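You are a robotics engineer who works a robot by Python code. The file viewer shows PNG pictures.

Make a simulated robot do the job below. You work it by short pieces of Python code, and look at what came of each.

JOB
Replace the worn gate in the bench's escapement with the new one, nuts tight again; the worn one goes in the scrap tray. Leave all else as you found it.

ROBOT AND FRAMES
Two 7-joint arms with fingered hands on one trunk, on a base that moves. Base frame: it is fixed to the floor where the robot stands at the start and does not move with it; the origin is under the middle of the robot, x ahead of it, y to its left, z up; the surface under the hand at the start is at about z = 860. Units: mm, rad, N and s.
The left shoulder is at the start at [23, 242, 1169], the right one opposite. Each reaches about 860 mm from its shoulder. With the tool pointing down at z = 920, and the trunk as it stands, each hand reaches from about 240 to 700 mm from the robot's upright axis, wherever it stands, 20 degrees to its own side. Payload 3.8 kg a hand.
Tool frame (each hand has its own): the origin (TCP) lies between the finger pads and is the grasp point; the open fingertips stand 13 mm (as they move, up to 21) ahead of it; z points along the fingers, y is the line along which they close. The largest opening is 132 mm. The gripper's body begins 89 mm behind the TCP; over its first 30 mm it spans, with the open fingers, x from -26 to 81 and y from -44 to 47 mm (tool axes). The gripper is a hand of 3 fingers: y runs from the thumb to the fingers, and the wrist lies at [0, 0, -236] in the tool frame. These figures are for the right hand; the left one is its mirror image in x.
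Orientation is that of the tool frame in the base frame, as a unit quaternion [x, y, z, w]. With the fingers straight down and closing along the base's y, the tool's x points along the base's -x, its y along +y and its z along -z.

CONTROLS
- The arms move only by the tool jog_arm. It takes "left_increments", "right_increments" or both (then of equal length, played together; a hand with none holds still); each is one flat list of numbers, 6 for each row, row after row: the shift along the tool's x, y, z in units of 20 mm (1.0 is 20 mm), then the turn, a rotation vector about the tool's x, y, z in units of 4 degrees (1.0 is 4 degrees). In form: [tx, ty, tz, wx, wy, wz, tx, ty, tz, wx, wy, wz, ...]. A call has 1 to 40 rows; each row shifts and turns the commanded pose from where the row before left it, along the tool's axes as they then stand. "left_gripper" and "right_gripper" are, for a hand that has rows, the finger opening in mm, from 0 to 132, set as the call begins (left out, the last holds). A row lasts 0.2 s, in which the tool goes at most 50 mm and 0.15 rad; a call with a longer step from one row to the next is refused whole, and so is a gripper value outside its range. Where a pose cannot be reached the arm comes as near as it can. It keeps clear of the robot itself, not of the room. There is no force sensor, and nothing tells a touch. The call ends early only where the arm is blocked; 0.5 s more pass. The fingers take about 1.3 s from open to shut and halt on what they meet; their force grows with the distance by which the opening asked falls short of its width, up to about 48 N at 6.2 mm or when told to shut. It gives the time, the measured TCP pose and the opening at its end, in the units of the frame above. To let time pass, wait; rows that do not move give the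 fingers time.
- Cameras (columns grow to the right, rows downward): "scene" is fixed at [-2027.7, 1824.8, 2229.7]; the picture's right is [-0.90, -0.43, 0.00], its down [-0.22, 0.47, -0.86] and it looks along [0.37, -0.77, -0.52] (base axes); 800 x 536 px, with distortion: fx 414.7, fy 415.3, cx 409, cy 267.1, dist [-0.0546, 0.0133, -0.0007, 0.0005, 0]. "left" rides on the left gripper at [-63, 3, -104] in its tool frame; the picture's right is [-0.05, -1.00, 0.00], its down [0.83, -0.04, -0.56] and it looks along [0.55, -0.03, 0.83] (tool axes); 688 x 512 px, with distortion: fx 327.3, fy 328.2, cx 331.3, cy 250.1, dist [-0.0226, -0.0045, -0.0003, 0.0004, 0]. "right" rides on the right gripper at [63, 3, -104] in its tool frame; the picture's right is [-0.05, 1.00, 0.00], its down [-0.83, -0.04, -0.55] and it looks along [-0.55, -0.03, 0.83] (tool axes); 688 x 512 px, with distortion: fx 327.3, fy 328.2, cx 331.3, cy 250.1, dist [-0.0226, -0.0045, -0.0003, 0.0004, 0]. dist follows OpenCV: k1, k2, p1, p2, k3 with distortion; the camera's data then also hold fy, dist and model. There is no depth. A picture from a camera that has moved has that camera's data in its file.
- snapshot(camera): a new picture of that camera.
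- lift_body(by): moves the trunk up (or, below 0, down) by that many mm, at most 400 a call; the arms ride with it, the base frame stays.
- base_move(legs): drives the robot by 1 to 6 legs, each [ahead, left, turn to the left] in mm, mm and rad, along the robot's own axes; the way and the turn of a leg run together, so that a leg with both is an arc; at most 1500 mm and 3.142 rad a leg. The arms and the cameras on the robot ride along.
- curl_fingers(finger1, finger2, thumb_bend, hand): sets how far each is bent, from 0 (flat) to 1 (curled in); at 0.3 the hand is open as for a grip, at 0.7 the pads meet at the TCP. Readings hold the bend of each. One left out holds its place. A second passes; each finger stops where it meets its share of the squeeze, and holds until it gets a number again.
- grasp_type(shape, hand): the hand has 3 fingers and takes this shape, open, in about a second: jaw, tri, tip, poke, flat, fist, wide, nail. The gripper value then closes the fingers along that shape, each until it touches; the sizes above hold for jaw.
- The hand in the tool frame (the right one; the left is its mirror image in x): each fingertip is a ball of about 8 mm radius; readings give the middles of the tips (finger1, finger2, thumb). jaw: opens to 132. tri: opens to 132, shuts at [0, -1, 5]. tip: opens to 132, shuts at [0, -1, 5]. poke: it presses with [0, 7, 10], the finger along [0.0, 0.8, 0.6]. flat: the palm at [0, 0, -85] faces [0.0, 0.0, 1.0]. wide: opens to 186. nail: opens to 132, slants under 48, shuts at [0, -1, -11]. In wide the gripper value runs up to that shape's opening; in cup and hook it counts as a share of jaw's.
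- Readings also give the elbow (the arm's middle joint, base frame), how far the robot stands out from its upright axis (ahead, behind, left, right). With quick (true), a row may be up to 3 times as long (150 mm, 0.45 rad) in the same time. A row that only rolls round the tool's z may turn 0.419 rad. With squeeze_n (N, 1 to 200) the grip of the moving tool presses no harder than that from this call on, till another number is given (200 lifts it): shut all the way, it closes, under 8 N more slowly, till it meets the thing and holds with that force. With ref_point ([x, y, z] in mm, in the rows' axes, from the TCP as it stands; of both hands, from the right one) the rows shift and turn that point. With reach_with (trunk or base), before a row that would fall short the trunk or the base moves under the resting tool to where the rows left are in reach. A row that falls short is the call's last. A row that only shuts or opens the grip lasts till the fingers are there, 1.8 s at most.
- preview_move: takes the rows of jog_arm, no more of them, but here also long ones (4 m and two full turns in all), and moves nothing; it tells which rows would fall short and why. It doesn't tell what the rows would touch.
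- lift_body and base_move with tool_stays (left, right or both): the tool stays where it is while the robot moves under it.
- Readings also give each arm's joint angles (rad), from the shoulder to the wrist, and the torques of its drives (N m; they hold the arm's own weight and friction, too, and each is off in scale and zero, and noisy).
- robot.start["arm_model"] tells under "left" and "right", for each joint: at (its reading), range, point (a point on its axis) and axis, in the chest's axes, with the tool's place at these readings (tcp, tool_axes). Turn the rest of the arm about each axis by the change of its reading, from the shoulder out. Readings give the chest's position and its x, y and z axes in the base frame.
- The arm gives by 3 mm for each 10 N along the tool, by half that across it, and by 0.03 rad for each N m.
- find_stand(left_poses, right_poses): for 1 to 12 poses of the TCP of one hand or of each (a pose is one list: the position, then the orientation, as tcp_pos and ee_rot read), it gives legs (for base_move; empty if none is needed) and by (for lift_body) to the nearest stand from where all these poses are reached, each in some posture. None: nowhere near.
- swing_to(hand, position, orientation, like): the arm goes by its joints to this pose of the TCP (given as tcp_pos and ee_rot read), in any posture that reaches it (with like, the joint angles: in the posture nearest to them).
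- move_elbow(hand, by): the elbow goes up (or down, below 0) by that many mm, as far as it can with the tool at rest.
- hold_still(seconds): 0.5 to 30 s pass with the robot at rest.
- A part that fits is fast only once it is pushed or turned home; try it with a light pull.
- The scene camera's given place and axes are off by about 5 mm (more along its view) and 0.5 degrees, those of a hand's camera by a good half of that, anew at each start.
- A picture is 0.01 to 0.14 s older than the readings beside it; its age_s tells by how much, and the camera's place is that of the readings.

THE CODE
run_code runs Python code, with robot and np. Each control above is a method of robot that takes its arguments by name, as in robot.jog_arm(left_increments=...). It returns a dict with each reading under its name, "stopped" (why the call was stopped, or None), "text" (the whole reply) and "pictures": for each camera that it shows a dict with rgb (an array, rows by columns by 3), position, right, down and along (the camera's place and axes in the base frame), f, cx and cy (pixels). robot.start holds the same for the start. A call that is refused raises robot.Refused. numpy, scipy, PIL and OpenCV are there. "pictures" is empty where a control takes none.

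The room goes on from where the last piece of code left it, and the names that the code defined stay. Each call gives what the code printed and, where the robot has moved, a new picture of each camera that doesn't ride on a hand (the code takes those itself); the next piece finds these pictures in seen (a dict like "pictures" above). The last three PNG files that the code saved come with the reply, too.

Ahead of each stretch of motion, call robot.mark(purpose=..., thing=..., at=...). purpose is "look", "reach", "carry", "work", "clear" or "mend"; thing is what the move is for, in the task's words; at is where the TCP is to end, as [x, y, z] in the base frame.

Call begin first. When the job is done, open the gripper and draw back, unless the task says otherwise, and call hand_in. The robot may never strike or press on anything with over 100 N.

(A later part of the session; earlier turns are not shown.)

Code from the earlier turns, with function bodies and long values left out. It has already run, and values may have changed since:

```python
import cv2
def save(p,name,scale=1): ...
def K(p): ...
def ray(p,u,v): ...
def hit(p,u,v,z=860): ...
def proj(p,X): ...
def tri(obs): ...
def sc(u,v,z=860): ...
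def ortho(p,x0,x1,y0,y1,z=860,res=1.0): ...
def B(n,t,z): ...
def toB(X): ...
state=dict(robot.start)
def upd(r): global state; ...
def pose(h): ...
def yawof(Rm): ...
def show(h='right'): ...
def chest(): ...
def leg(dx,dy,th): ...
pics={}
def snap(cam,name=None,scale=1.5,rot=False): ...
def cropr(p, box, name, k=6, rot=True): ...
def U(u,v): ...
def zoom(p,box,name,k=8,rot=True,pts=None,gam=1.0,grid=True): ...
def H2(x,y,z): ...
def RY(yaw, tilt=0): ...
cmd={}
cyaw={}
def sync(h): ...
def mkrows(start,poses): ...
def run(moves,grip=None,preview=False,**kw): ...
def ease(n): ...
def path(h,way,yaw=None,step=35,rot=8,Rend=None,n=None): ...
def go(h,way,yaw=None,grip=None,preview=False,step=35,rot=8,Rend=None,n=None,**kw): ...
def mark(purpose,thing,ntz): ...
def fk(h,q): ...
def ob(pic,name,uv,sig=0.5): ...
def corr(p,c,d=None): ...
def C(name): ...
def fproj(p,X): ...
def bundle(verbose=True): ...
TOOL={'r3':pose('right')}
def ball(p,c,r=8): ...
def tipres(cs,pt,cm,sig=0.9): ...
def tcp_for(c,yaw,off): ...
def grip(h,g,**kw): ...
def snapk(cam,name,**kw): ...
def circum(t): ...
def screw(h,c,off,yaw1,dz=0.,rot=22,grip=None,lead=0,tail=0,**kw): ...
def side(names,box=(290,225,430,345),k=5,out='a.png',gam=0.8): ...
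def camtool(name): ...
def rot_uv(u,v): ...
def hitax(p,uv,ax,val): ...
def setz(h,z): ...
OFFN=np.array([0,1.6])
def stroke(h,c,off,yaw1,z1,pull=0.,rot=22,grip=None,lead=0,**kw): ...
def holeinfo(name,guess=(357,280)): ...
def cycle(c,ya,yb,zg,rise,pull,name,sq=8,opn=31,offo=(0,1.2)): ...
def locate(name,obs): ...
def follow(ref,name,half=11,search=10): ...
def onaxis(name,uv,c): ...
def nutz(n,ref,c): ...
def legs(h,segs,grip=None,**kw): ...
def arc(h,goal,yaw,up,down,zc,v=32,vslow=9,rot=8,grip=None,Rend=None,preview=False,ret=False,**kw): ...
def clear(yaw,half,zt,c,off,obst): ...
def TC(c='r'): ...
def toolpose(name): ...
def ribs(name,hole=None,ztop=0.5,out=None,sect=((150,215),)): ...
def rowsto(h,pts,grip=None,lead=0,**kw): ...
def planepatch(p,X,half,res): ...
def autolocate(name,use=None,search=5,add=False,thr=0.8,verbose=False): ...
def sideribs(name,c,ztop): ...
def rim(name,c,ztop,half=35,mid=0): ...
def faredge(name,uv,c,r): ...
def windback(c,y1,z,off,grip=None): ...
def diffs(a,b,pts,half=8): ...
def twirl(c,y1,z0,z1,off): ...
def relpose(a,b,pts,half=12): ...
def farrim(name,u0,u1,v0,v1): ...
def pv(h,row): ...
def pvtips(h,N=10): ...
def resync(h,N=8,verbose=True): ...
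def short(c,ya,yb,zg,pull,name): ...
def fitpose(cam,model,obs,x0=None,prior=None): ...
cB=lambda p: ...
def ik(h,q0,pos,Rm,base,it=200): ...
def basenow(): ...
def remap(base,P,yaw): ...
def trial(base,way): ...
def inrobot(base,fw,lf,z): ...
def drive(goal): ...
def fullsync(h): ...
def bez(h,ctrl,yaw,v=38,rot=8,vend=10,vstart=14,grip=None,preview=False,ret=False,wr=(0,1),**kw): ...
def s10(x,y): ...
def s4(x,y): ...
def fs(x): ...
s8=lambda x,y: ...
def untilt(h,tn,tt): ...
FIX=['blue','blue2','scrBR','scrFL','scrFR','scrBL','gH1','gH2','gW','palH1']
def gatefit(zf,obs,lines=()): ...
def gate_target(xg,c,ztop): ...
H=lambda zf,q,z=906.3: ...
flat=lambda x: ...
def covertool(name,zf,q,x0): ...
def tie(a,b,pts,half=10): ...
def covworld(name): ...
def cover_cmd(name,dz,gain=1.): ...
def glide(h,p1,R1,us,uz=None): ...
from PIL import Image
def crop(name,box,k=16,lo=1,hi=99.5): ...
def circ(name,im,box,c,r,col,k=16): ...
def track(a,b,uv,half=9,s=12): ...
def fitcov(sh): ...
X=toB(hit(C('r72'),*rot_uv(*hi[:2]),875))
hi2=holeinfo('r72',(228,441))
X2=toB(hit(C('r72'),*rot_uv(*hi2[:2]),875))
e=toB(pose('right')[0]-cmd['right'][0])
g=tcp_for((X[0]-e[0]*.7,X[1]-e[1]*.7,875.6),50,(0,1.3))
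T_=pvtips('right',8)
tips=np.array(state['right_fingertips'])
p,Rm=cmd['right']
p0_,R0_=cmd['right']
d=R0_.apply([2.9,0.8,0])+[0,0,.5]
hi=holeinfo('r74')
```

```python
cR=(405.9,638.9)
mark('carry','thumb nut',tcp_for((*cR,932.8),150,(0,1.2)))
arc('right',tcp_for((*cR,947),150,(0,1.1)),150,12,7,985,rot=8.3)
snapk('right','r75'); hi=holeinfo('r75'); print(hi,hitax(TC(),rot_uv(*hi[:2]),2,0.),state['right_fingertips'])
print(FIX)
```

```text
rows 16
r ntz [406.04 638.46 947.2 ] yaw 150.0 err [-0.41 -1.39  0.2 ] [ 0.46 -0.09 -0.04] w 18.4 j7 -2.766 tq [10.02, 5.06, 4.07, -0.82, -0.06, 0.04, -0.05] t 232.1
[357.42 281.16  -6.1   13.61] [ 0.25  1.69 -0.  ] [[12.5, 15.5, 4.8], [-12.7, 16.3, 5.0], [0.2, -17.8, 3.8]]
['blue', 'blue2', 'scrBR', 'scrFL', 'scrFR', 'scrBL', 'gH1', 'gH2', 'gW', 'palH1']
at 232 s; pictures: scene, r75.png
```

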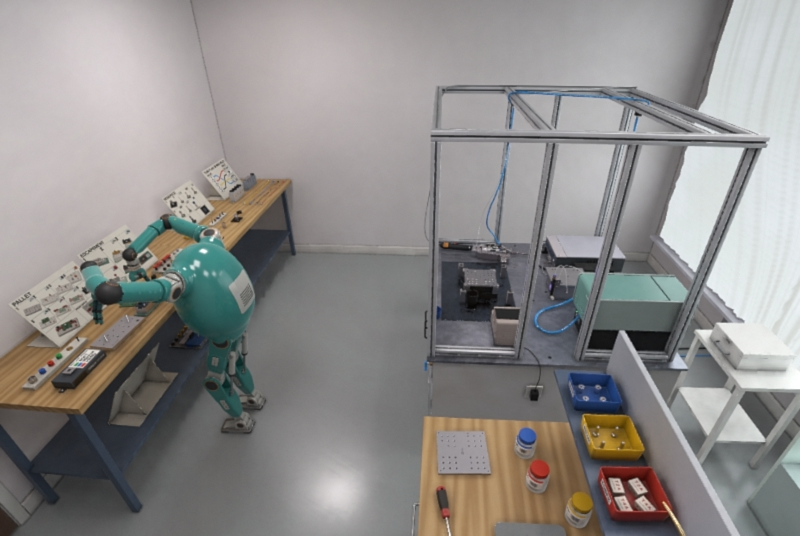

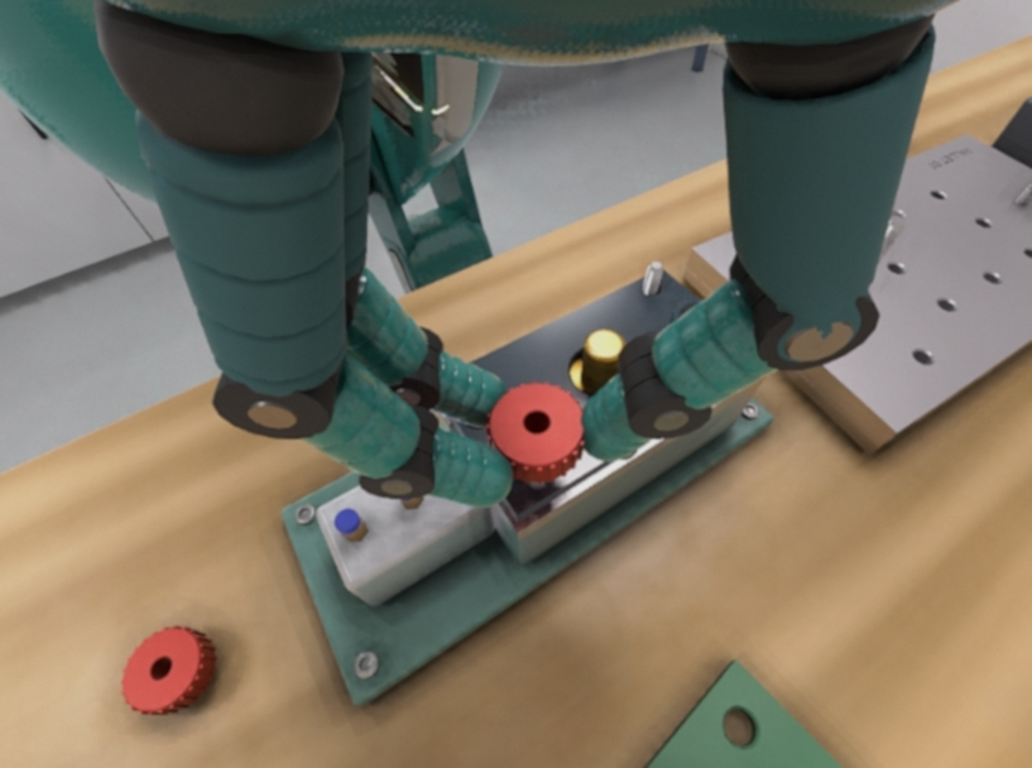

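```python
track2=track
def track(ref,name,uv,half=11,search=10,pred=None):
    k=4; pred=uv if pred is None else pred
    def patch(n,c,h):
        g=np.arange(-h*k,h*k+1)/k; X,Y=np.meshgrid(c[0]+g,c[1]+g); return cv2.remap(pics[n]['rgb'],X.astype(np.float32),Y.astype(np.float32),cv2.INTER_CUBIC,borderMode=cv2.BORDER_REPLICATE)
    r=cv2.matchTemplate(patch(name,pred,half+search),patch(ref,uv,half),cv2.TM_CCOEFF_NORMED); _,mx,_,loc=cv2.minMaxLoc(r)
    return np.array(pred)+np.array(loc)/k-search,mx
autolocate('r75',use=FIX,thr=.7,verbose=True)
for nm in('r8','r12a','r13a','r14a'):
    hi=holeinfo(nm); print(nm,hi,toB(C(nm)['position']),toB(toolpose(nm)[0]) , onaxis(nm,rot_uv(*hi[:2]),cR))
Image.fromarray(pics['r8']['rgb'][::-1,::-1]).resize((1032,768),Image.BICUBIC).save('a.png')
side(['r8','r75'],box=(310,240,410,360),k=6,out='b.png')
```

```text
blue2 0.99 [0.12 0.62]
scrBR 0.94 [0.12 0.75]
scrFR 0.79 [0.5  1.62]
scrBL 0.94 [0.12 1.12]
gH1 0.81 [0.88 1.88]
r75 located by ['blue2', 'scrBR', 'scrFR', 'scrBL', 'gH1'] res 1.3 TCP [407.02 639.31 947.26] yaw 149.83
r8 [353.02 281.42   0.77 211.72] [ 459.7   606.2  1036.71] [407.58 641.56 929.77] [405.8  638.73 929.05]
r12a [356.33 280.92   2.02  72.49] [ 468.85  647.35 1036.88] [405.76 640.85 930.19] [405.92 638.77 929.61]
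r13a [357.33 277.92  -0.48  23.56] [ 469.75  646.94 1037.86] [407.02 640.73 930.94] [405.9  638.87 930.51]
r14a [356.84 280.17  -1.23  18.99] [ 469.53  647.2  1039.18] [406.47 640.8  932.47] [405.91 638.81 931.27]
at 232 s; pictures: a.png, t.png, b.png
```

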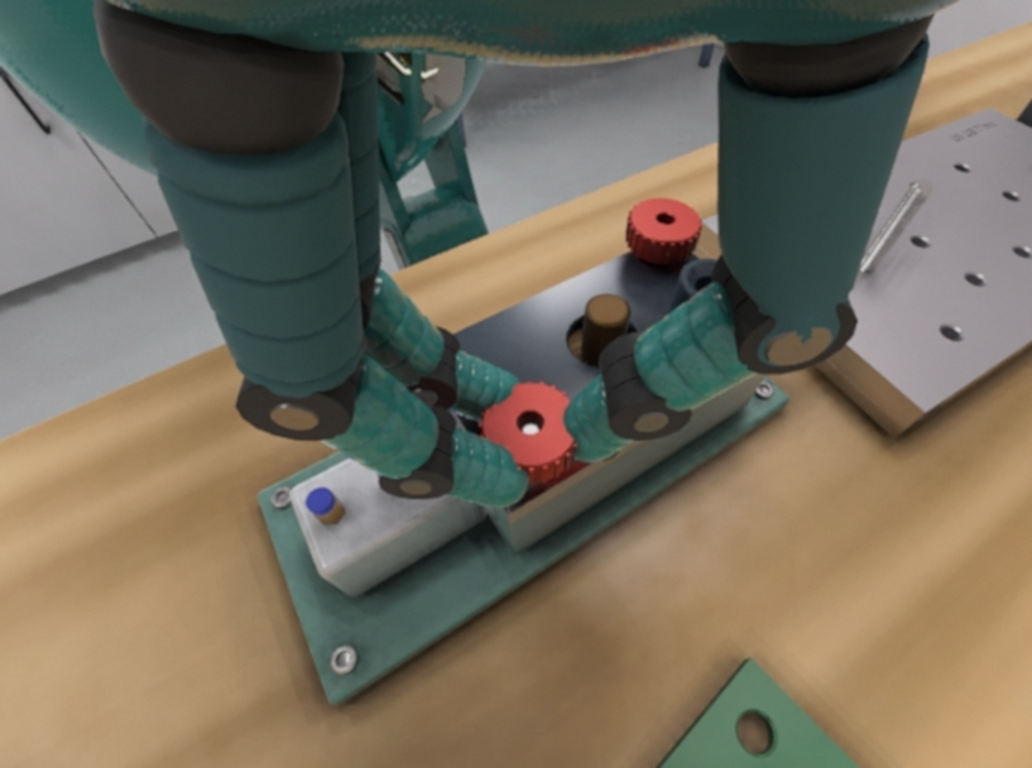

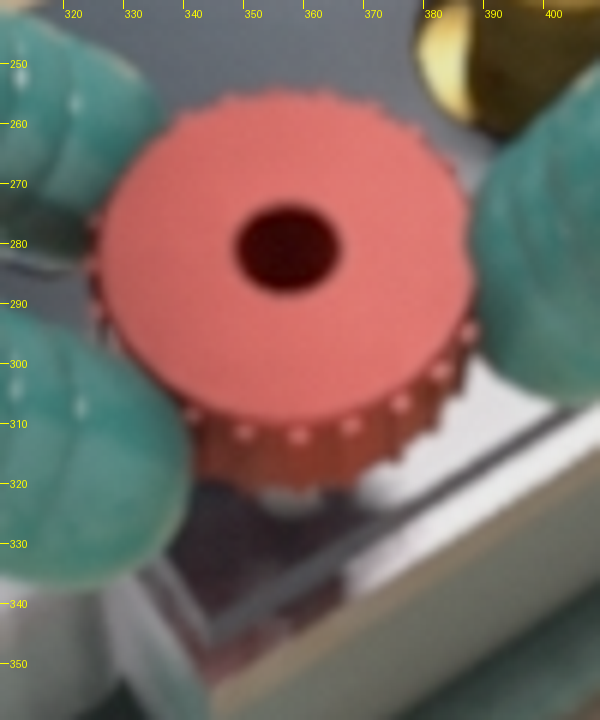

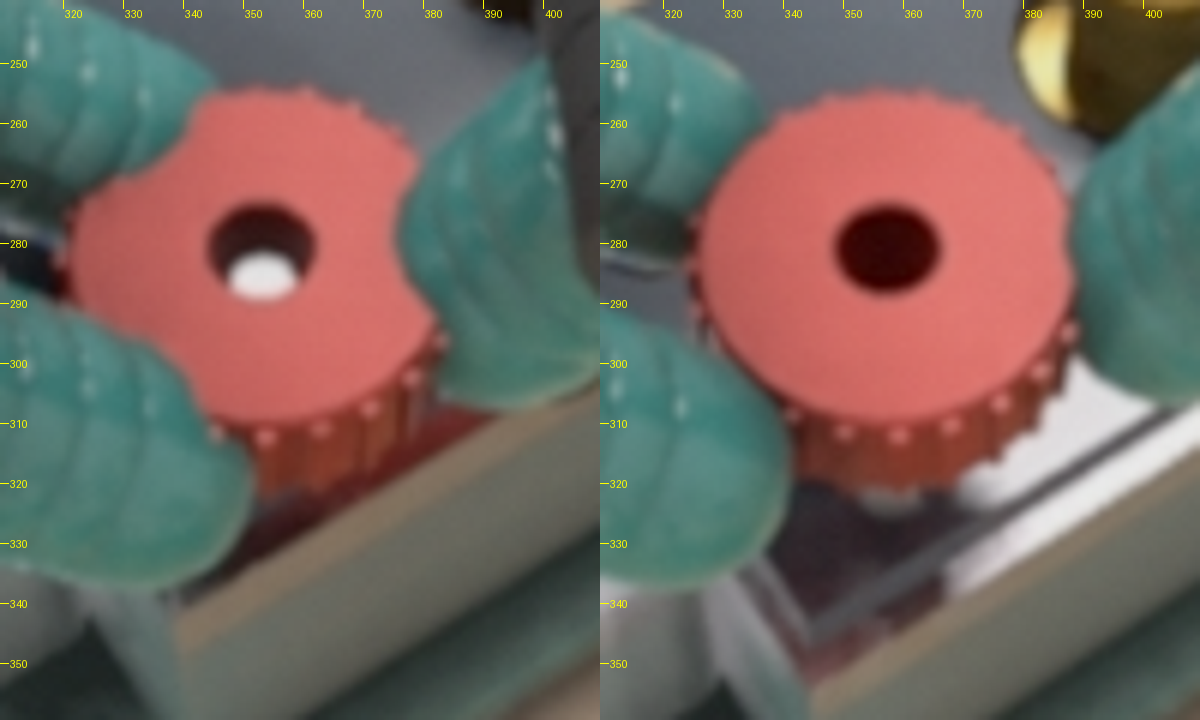

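```python
P8={'scrBR':(343,659,869.5),'scrFR':(282,497,869.5),'blue':(321,502,907.4),'scrBL':(764,390,869.5),'gH':(753,731,864),'pal1':(951,333,880.6),'pal2':(974,279,880.6),'pal3':(920,241,880.6),'bcorner':(335,703,863),'gcorner':(749,662,864)}
tie('r8','r75',P8,5)
def nutworld(name,zt):
    hi=holeinfo(name); c=hitax(TC(),rot_uv(*hi[:2]),2,zt); tp_,tR_=toolpose(name); return c,toB(tp_+tR_.apply(c)),toB(tp_+tR_.apply(c+[0,0,15.5]))
print(nutworld('r8',.7)); print(nutworld('r75',.7)); print(toB(toolpose('r75')[1].as_matrix()[:,2])*57.3)
for z in(912.7,): print(np.array([687,511])-fproj(C('r75'),B(*cR,z)[None])[0])
```

```text
drop scrFR 0.75; 9 res [0.2 0.2 0.2 0.1 0.  0.1 0.  0.2 0.3] TCP [406.95 639.42 947.48] yaw 149.88
(array([-0.13,  3.34,  0.7 ]), array([405.81, 638.73, 929.07]), array([405.76, 638.74, 913.57]))
(array([-0.16,  1.67,  0.7 ]), array([405.98, 638.06, 946.77]), array([406.  , 638.18, 931.27]))
[  0.07   0.41 -57.3 ]
[358.34 317.13]
at 232 s; pictures: none, as the robot has not moved
```

```python
p0_,R0_=cmd['right']
glide('right',p0_+B(-.15,.6,-9.3),R0_,[1,1,1,1],[.2,.5,.8,1])
snapk('right','r76'); autolocate('r76',use=FIX,thr=.7); tie('r8','r76',P8,5); print(holeinfo('r76'),nutworld('r76',.7),state['right_fingertips'])
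side(['r75','r76'],box=(310,240,410,360),k=6)
```

```text
r ntz [406.49 639.36 937.  ] yaw 150.0 err [ 0.19 -1.09 -0.7 ] [ 0.46 -0.09 -0.04] w 19.0 j7 -2.761 tq [10.2, 5.38, 4.04, -0.59, -0.07, 0.03, 0.01] t 233.2
r76 located by ['blue2', 'scrBR', 'scrFR', 'scrBL', 'gH1'] res 1.0 TCP [406.81 639.65 936.43] yaw 149.86
10 res [0.1 0.6 0.1 0.2 0.1 0.1 0.1 0.1 0.2 0.1] TCP [406.92 639.82 937.01] yaw 149.92
[357.28 280.91  -6.1   15.01] (array([-0.27,  1.71,  0.7 ]), array([405.83, 638.47, 936.3 ]), array([405.84, 638.59, 920.8 ])) [[12.5, 15.5, 4.8], [-12.7, 16.3, 5.0], [0.2, -17.8, 3.8]]
at 233 s; pictures: scene, r76.png, t.png, a.png
```

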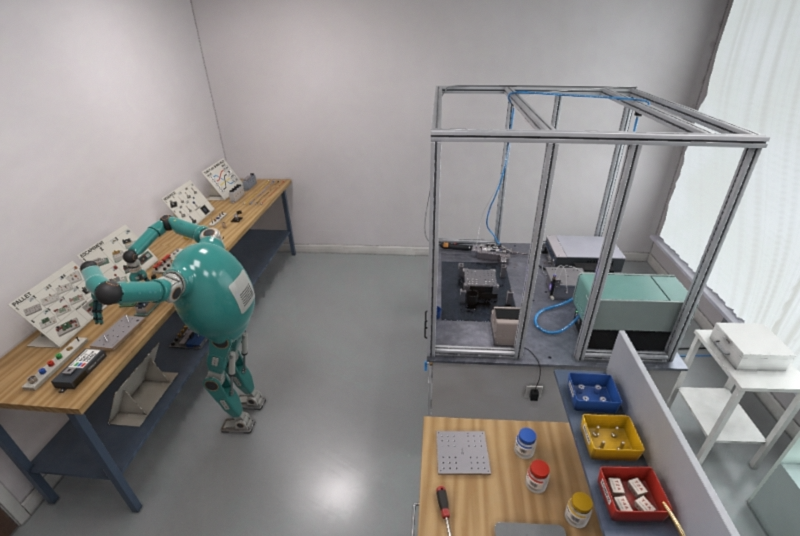

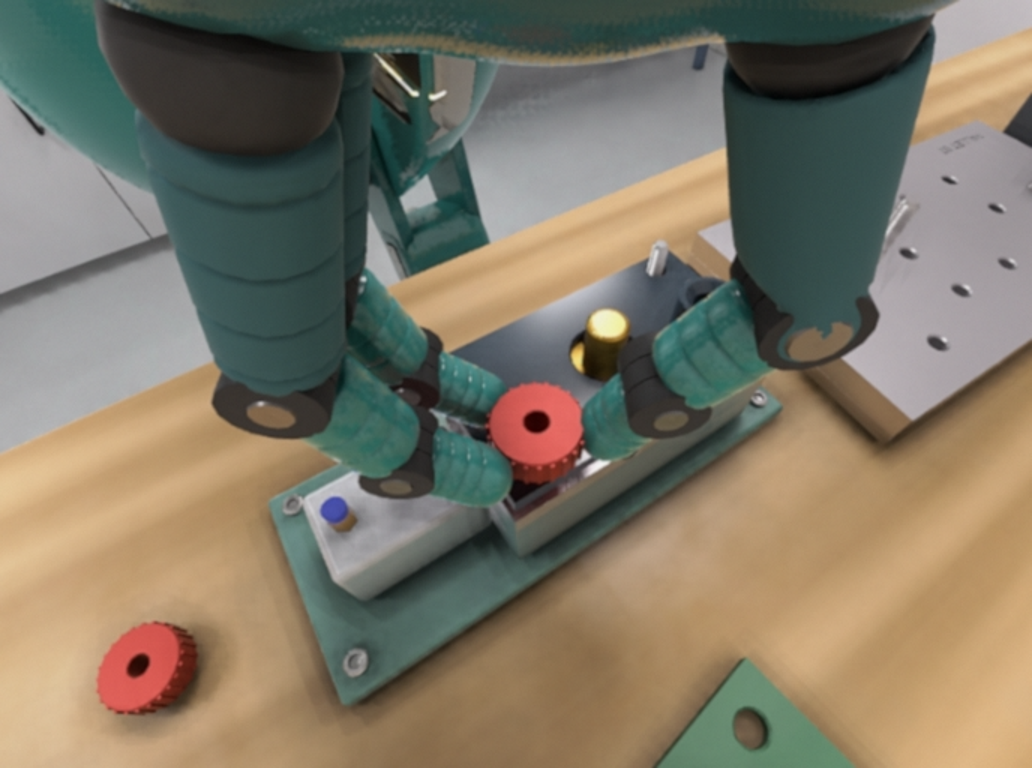

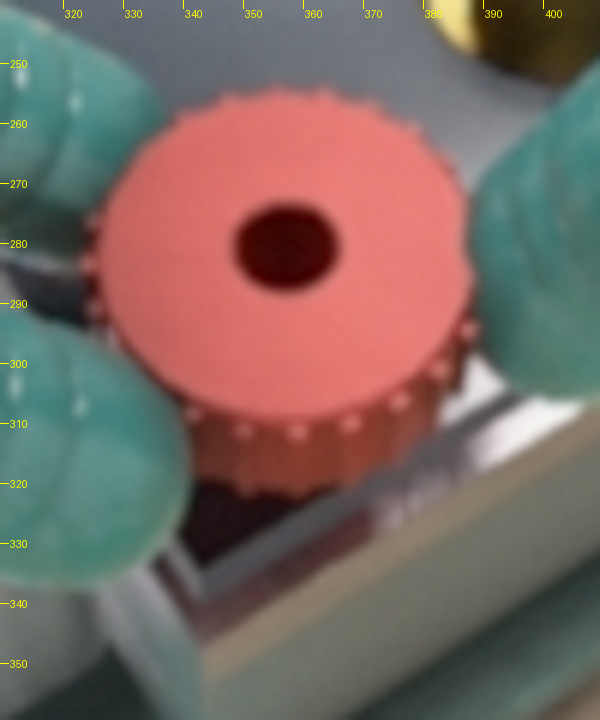

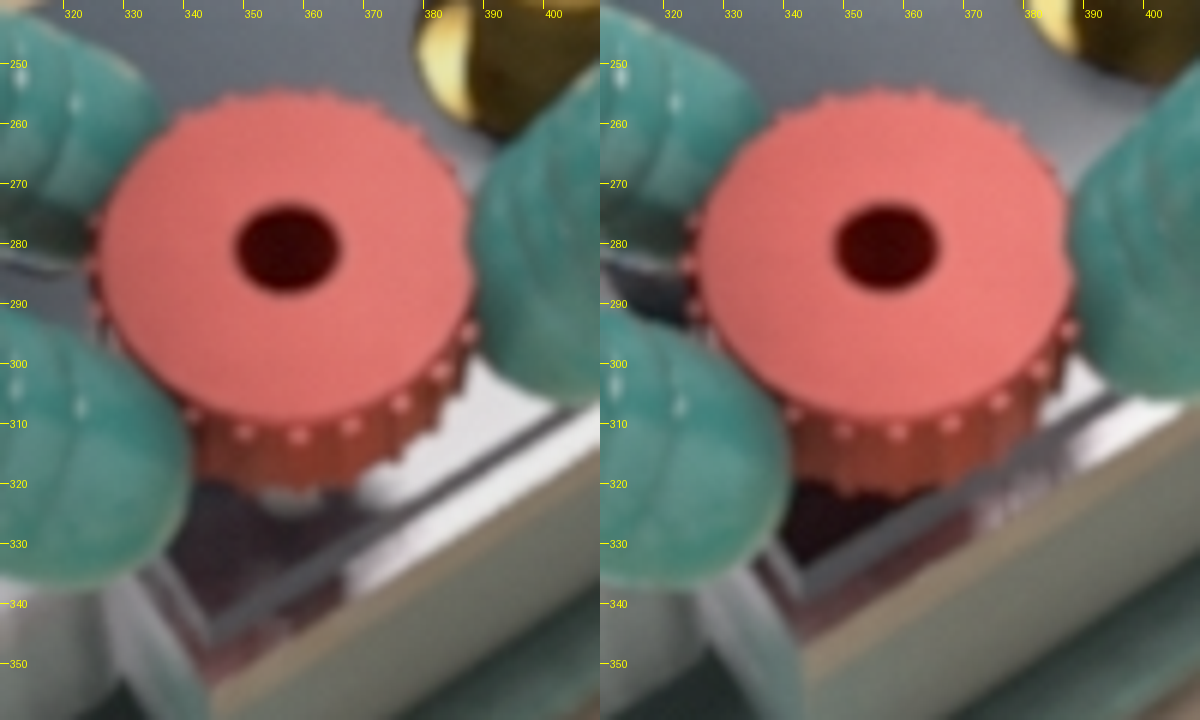

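```python
cR=(406.0,638.8)
mark('work','thumb nut',tcp_for((*cR,932.2),-170,OFFN))
p0_,R0_=cmd['right']
glide('right',p0_+B(0,0,-4.4),R0_,[1,1],[.6,1])
snapk('right','r77'); tie('r8','r77',P8,5); print(holeinfo('r77'),nutworld('r77',.7),ribs('r77',sect=((170,230),))[:2])
```

```text
r ntz [407.15 638.57 933.6 ] yaw 150.0 err [ 0.85 -1.88  0.3 ] [ 0.46 -0.09 -0.04] w 18.9 j7 -2.761 tq [10.33, 4.28, 4.04, -1.1, 0.07, -0.09, 0.01] t 233.8
10 res [0.2 0.2 0.2 0.2 0.1 0.1 0.1 0.  0.2 0.1] TCP [407.14 639.78 935.22] yaw 149.93
[357.27 281.     5.93  56.07] (array([-0.23,  1.72,  0.7 ]), array([406.08, 638.42, 934.51]), array([406.09, 638.53, 919.01])) (np.float64(0.0), np.float64(4.5))
at 234 s; pictures: scene, r77.png
```

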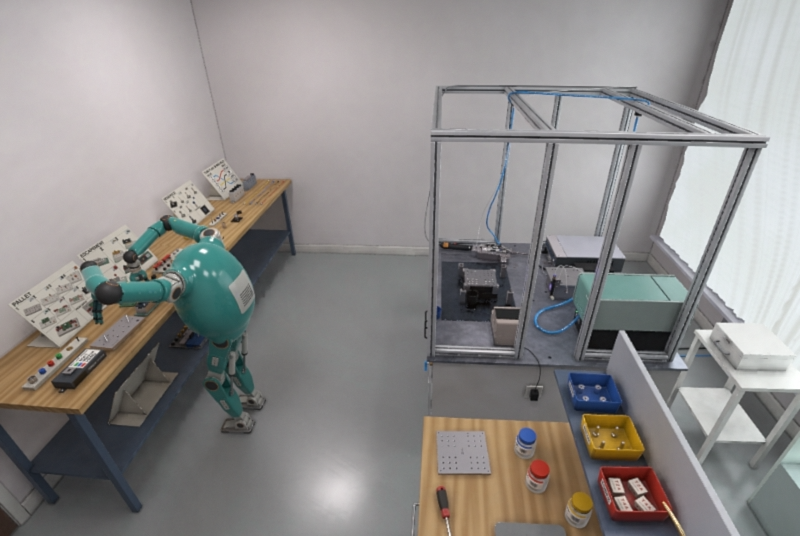

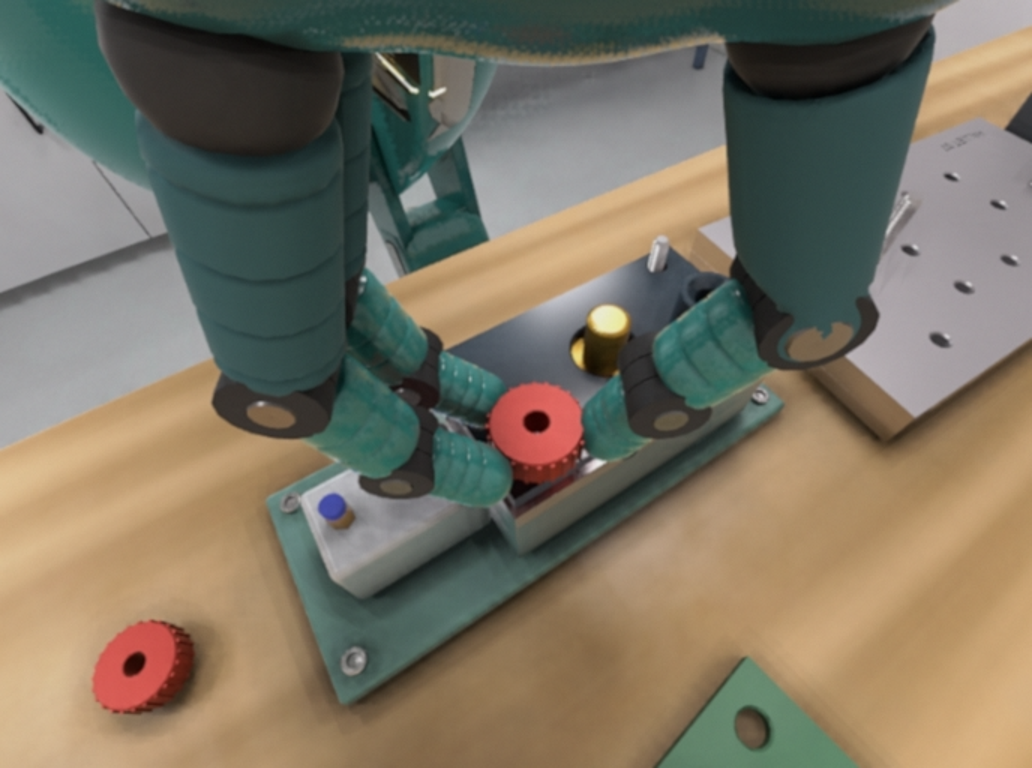

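```python
y0=cyaw['right']; n=16
pts=[(tcp_for((*cR,932.0),y0,OFFN),y0)]+[(tcp_for((*cR,932.0-1.2*u),y0+(-170-y0)*u,OFFN),y0+(-170-y0)*u) for u in ease(n)]
print(np.diff([p[1] for p in pts]))
rowsto('right',pts,quick=True)
snapk('right','r78'); autolocate('r78',use=FIX,thr=.7); hi=holeinfo('r78'); print(hi,onaxis('r78',rot_uv(*hi[:2]),cR),ribs('r78',sect=((170,230),))[:2])
side(['r77','r78','r14','r13'],box=(315,245,400,330),k=4)
```

```text
[ -7.78 -18.89 -22.22 -22.22 -22.22 -22.22 -22.22 -22.22 -22.22 -22.22 -22.22 -22.22 -22.22 -22.22 -18.89  -7.78]
r ntz [406.52 639.45 931.8 ] yaw -169.9 err [ 0.8  -0.92  1.  ] [ 0.56 -0.17  0.1 ] w 19.1 j7 2.749 tq [8.69, 4.92, 1.69, -1.41, -0.13, -0.35, 0.07] t 237.6
r78 only ['scrBR', 'scrBL']
r78 located by ['scrBR', 'scrBL'] res 0.1 TCP [406.02 639.63 931.63] yaw -169.73
[358.42 280.01   3.93  24.85] [406.05 638.33 931.67] (np.float64(12.9), np.float64(2.9))
at 238 s; pictures: scene, r78.png, t.png, a.png
```

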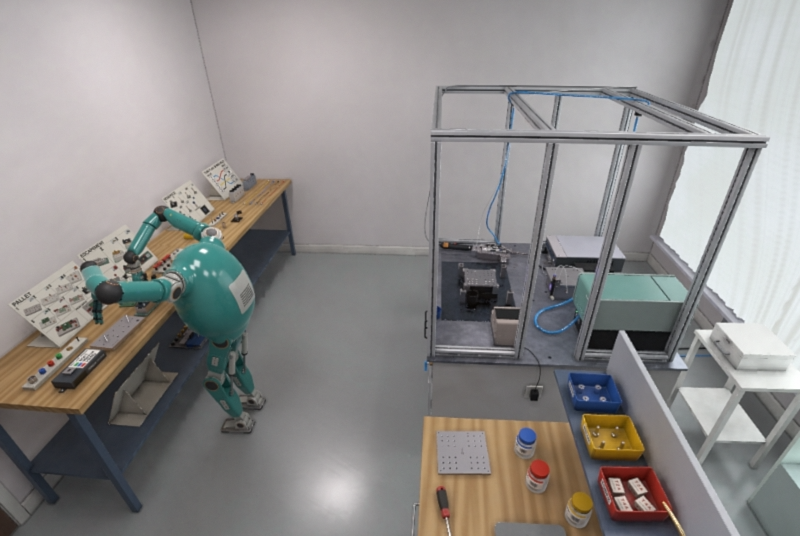

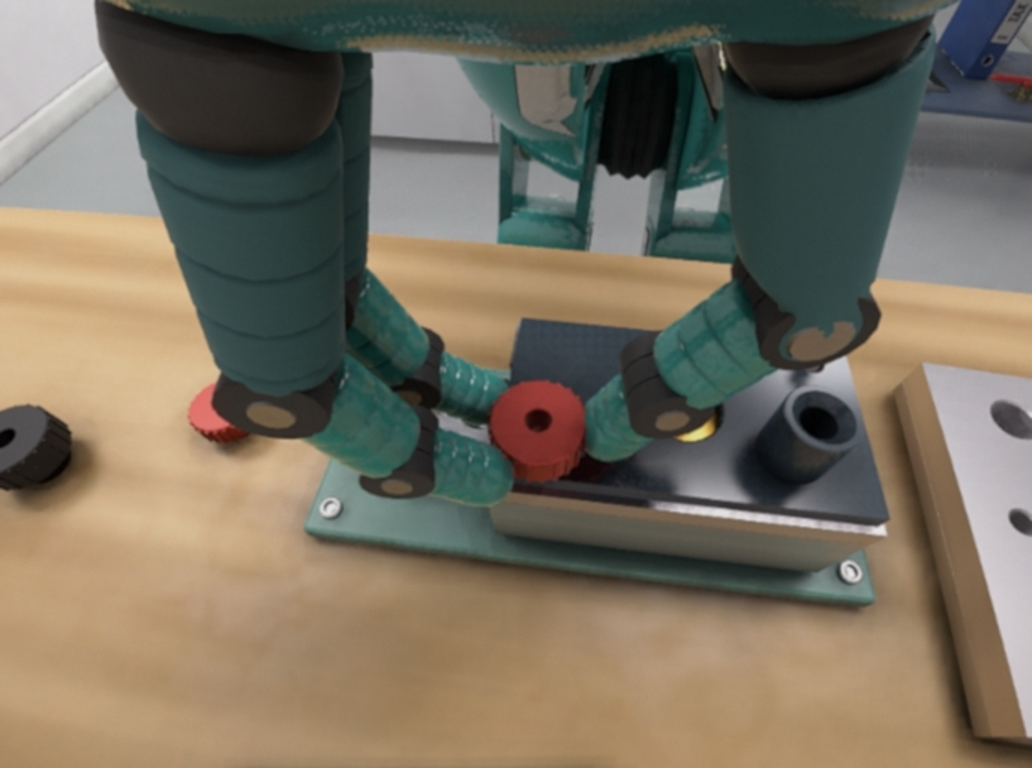

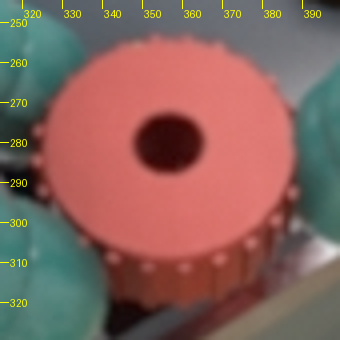

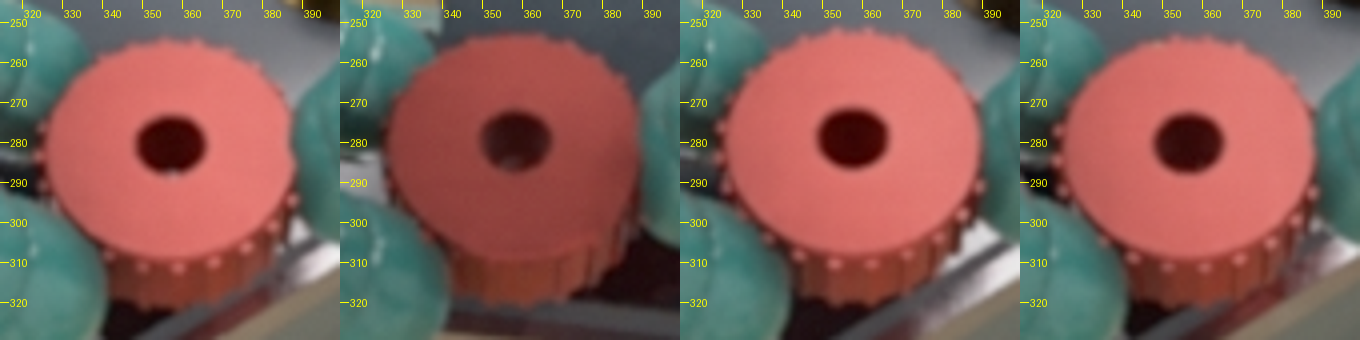

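```python
P4={'scrBR':(330,508,869.5),'scrBL':(850,572,869.5),'c1':(307,533,863),'c2':(872,603,863),'palH':(1012,418,880.6),'pal2':(1020,521,880.6),'palC':(922,366,880.6)}
def ninfo(nm,ref,P,c):
    tie(ref,nm,P,5); hi=holeinfo(nm); print('  ',nm,hi,'nut',onaxis(nm,rot_uv(*hi[:2]),c),'ribs',ribs(nm,sect=((170,230),))[:2])
def cyc(c,ya,yb,zg,rise,name,sq=8,opn=31,rot=22):
    screw('right',c,(0,1.2),ya,dz=setz('right',zg),rot=24,grip=opn,lead=1)
    grip('right',0,squeeze_n=sq); pics[name+'a']=robot.snapshot(camera='right')['pictures']['right']; TOOL[name+'a']=pose('right')
    stroke('right',c,OFFN,yb,zg+rise,rot=rot)
    snapk('right',name)
cyc(cR,150,-170,931.6,-1.1,'r79')
autolocate('r79a',use=FIX,thr=.7); ninfo('r79a','r8',P8,cR); autolocate('r79',use=FIX,thr=.7); ninfo('r79','r78',P4,cR)
side(['r78','r79a','r79'],box=(315,245,400,330),k=4)
```

```text
r ntz [407.92 638.92 930.5 ] yaw 150.4 err [ 1.32 -0.92 -1.1 ] [0.   0.   0.42] w 30.3 j7 -2.768 tq [10.01, 4.36, 4.15, -1.25, -0.09, -0.1, -0.03] t 242.0
r ntz [407.9  639.14 930.  ] yaw 150.1 err [ 1.3 -0.7 -1.6] [-0.15 -0.05  0.07] w 19.0 j7 -2.765 tq [10.07, 4.69, 3.87, -1.17, -0.06, -0.14, 0.05] t 243.1
r ntz [407.42 639.86 929.8 ] yaw -170.0 err [ 1.7  -0.52 -0.7 ] [ 0.1  -0.12 -0.01] w 18.1 j7 2.751 tq [9.27, 5.55, 2.49, -1.35, 0.03, -0.45, 0.04] t 246.9
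r79a located by ['blue2', 'scrBR', 'scrFR', 'scrBL'] res 0.3 TCP [407.2  639.16 931.46] yaw 150.20
10 res [0.  0.2 0.1 0.1 0.1 0.1 0.1 0.1 0.3 0.2] TCP [407.16 639.08 931.43] yaw 150.13
   r79a [359.25 277.88  -1.2   18.93] nut [405.94 638.71 931.89] ribs (np.float64(3.4), np.float64(4.8))
r79 only ['scrBR', 'scrBL']
r79 located by ['scrBR', 'scrBL'] res 0.1 TCP [406.43 639.48 930.31] yaw -169.91
7 res [0.1 0.2 0.1 0.1 0.1 0.2 0.1] TCP [406.53 639.46 930.35] yaw -169.95
   r79 [358.74 278.36   3.32  44.53] nut [406.06 638.22 930.81] ribs (np.float64(11.0), np.float64(3.2))
at 247 s; pictures: scene, r79.png, t.png, a.png
```

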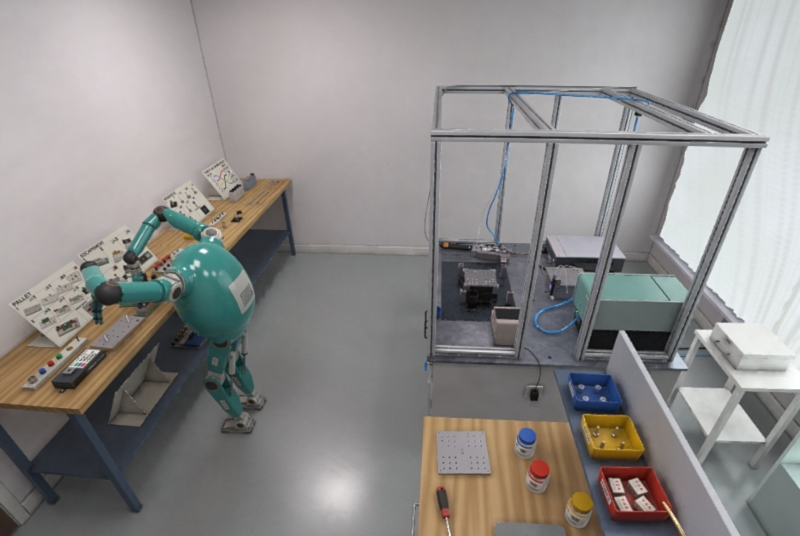

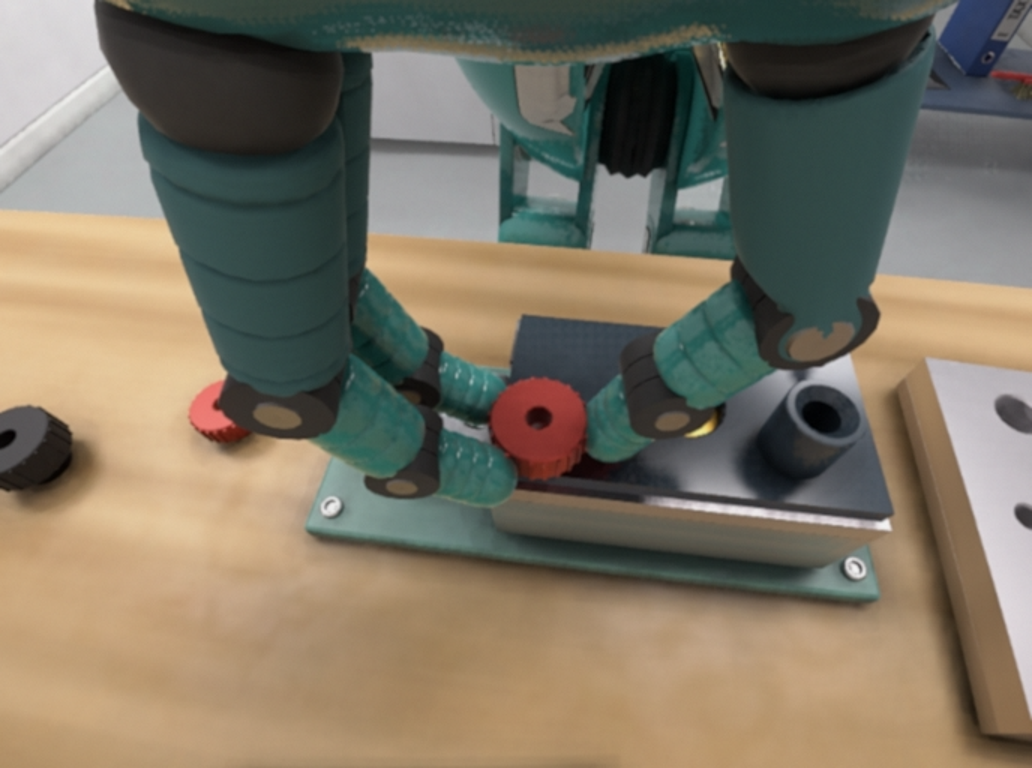

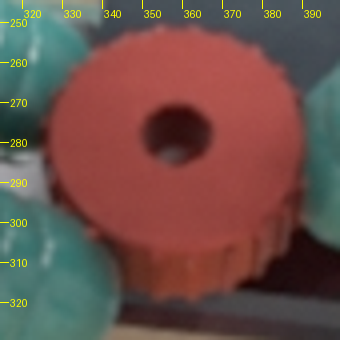

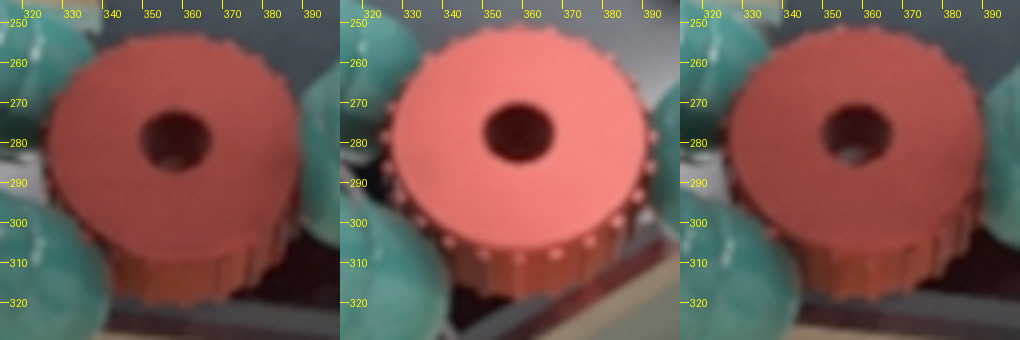

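```python
cR2=(405.7,638.9)
cyc(cR2,150,-170,931.2,-1.0,'r80')
autolocate('r80a',use=FIX,thr=.7); ninfo('r80a','r8',P8,cR); autolocate('r80',use=FIX,thr=.7); ninfo('r80','r78',P4,cR)
for nm in('r4','r7'):
    try: ninfo(nm,'r78',P4,cR); print(toB(TOOL[nm][0]),yawof(TOOL[nm][1]))
    except Exception as e: print(nm,e)
side(['r4','r80a','r80'],box=(315,245,400,330),k=4)
```

```text
r ntz [404.86 639.01 931.2 ] yaw 150.4 err [-1.44 -0.93  0.  ] [0.05 0.1  0.42] w 32.3 j7 -2.763 tq [10.56, 5.29, 4.18, -0.49, 0.04, -0.1, 0.04] t 251.4
r ntz [404.99 639.07 931.3 ] yaw 150.2 err [-1.31 -0.87  0.1 ] [0.   0.   0.19] w 18.9 j7 -2.759 tq [10.3, 4.58, 4.27, -0.97, -0.09, 0.04, 0.0] t 252.9
r ntz [404.86 637.62 930.  ] yaw -170.1 err [-0.56 -2.86 -0.2 ] [ 0.32 -0.26 -0.12] w 18.6 j7 2.758 tq [9.61, 4.23, 3.31, -0.63, 0.38, 0.08, 0.04] t 256.7
r80a located by ['blue2', 'scrBR', 'scrFR', 'scrBL', 'gH1'] res 1.3 TCP [405.94 638.86 930.77] yaw 150.06
10 res [0.1 0.3 0.3 0.1 0.1 0.1 0.  0.1 0.3 0.1] TCP [405.99 639.15 931.3 ] yaw 150.17
   r80a [360.97 281.24   2.69 200.7 ] nut [405.98 638.77 931.  ] ribs (np.float64(1.4), np.float64(3.8))
r80 only ['scrBR', 'scrBL']
r80 located by ['scrBR', 'scrBL'] res 0.2 TCP [405.52 638.62 929.96] yaw -169.86
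7 res [0.3 0.1 0.2 0.2 0.2 0.3 0.2] TCP [405.45 638.57 929.9 ] yaw -169.90
   r80 [360.62 281.92   1.4   85.66] nut [406.06 638.18 929.69] ribs (np.float64(13.5), np.float64(3.0))
7 res [0.4 0.1 1.1 0.1 0.5 0.3 0.1] TCP [406.09 639.77 928.76] yaw -170.17
   r4 [358.44 279.78  -0.1   95.69] nut [406.03 638.47 928.85] ribs (np.float64(9.6), np.float64(3.2))
[406.15 639.59 928.7 ] -169.89732212524748
drop scrBR 0.66; drop scrBL 0.3; drop c1 0.72; drop c2 0.43; drop palH 0.11; drop palC 0.14; 1 res [0.] TCP [407.87 636.55 929.16] yaw 0.32
   r7 [355.21 279.36   0.58  53.41] nut [406.01 639.12 933.27] ribs (np.float64(1.1), np.float64(1.0))
[406.04 635.36 928.5 ] 0.3415756645572758
at 257 s; pictures: scene, r80.png, t.png, a.png
```

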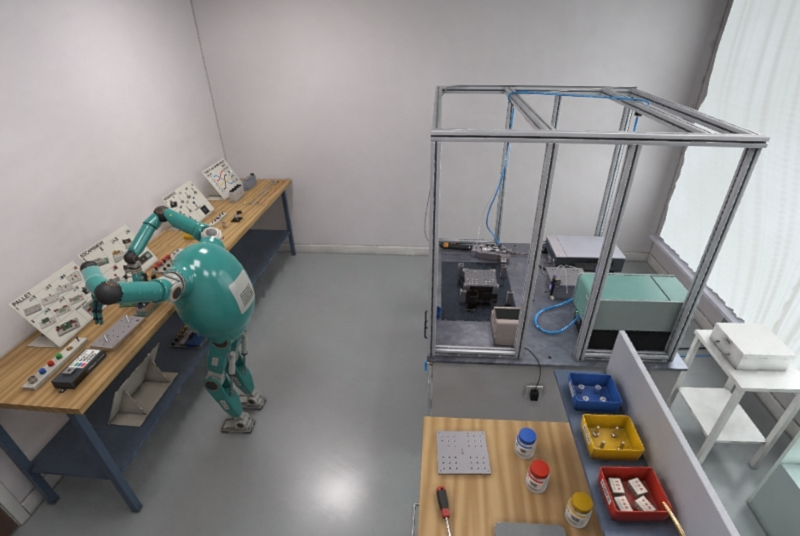

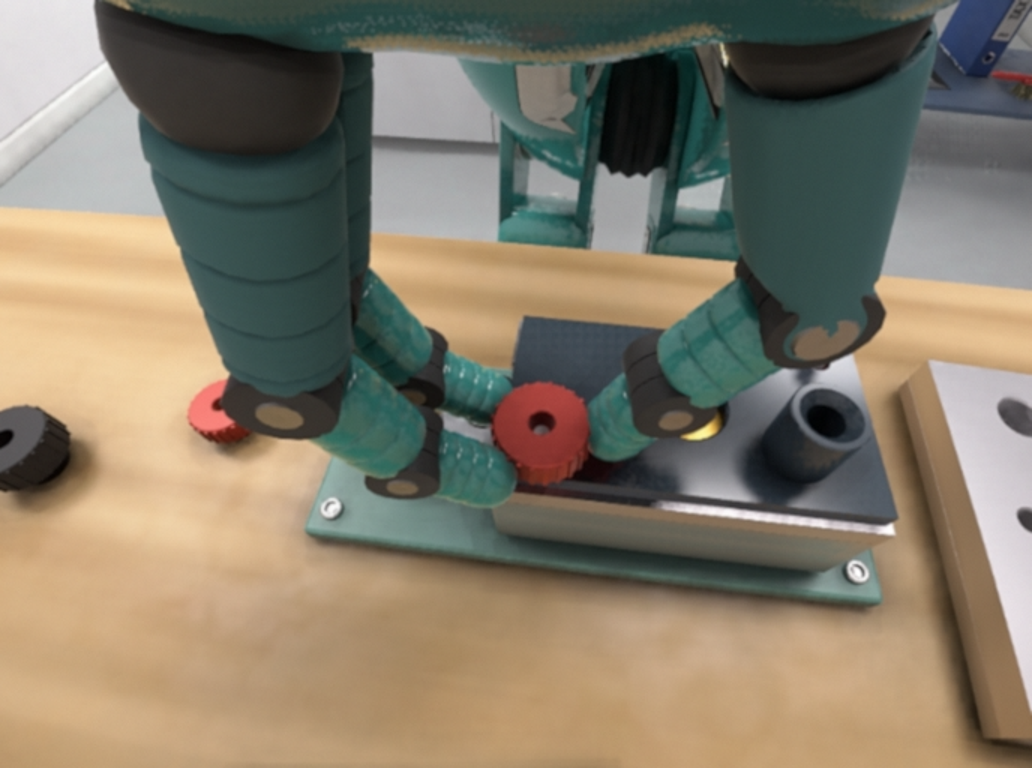

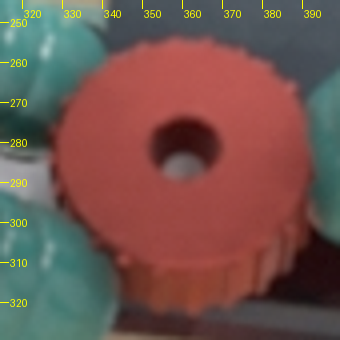

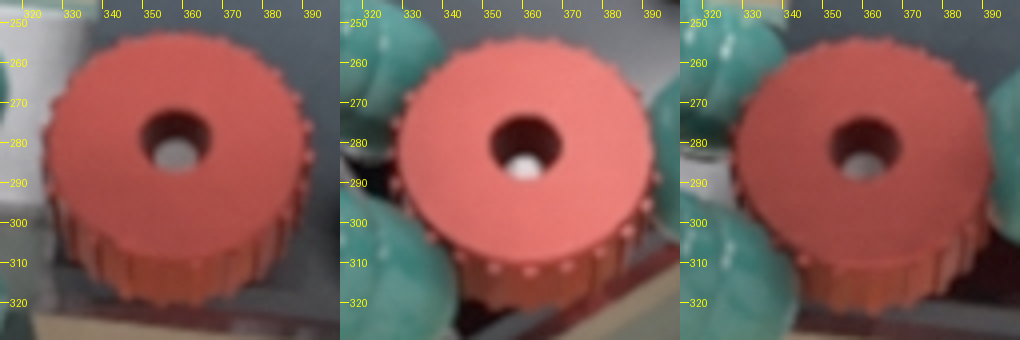

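```python
cyc(cR,150,-170,930.0,-0.9,'r81')
autolocate('r81a',use=FIX,thr=.7); ninfo('r81a','r8',P8,cR); autolocate('r81',use=FIX,thr=.7); ninfo('r81','r78',P4,cR)
side(['r4','r81a','r81'],box=(315,245,400,330),k=4)
```

```text
r ntz [406.39 639.39 930.1 ] yaw 150.1 err [-0.21 -0.45  0.1 ] [0.15 0.05 0.07] w 31.1 j7 -2.765 tq [9.87, 4.31, 4.04, -1.1, -0.08, -0.04, -0.01] t 260.9
r ntz [406.36 637.91 929.7 ] yaw 149.8 err [-0.24 -1.93 -0.3 ] [ 0.31  0.11 -0.15] w 17.6 j7 -2.759 tq [9.89, 4.87, 3.8, -0.89, 0.05, -0.38, 0.01] t 262.3
r ntz [405.55 639.71 928.7 ] yaw -169.9 err [-0.17 -0.66 -0.4 ] [0.24 0.09 0.1 ] w 17.1 j7 2.752 tq [9.85, 4.17, 2.94, -0.57, 0.37, -0.2, 0.09] t 266.1
r81a located by ['blue2', 'scrBR', 'scrFR', 'scrBL', 'gH1'] res 1.2 TCP [406.61 638.73 929.02] yaw 149.82
10 res [0.  0.3 0.3 0.1 0.2 0.  0.1 0.  0.4 0.1] TCP [406.71 638.99 929.55] yaw 149.89
   r81a [360.13 278.84   1.97 247.18] nut [405.94 638.72 929.84] ribs (np.float64(3.8), np.float64(4.0))
r81 only ['scrBR', 'scrBL']
r81 located by ['scrBR', 'scrBL'] res 0.2 TCP [406.15 639.64 928.81] yaw -169.50
7 res [0.1 0.3 0.1 0.4 0.1 0.6 0.1] TCP [406.18 639.28 928.59] yaw -169.61
   r81 [359.07 279.7    0.48  83.89] nut [406.06 638.21 928.66] ribs (np.float64(13.9), np.float64(2.3))
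at 266 s; pictures: scene, r81.png, t.png, a.png
```

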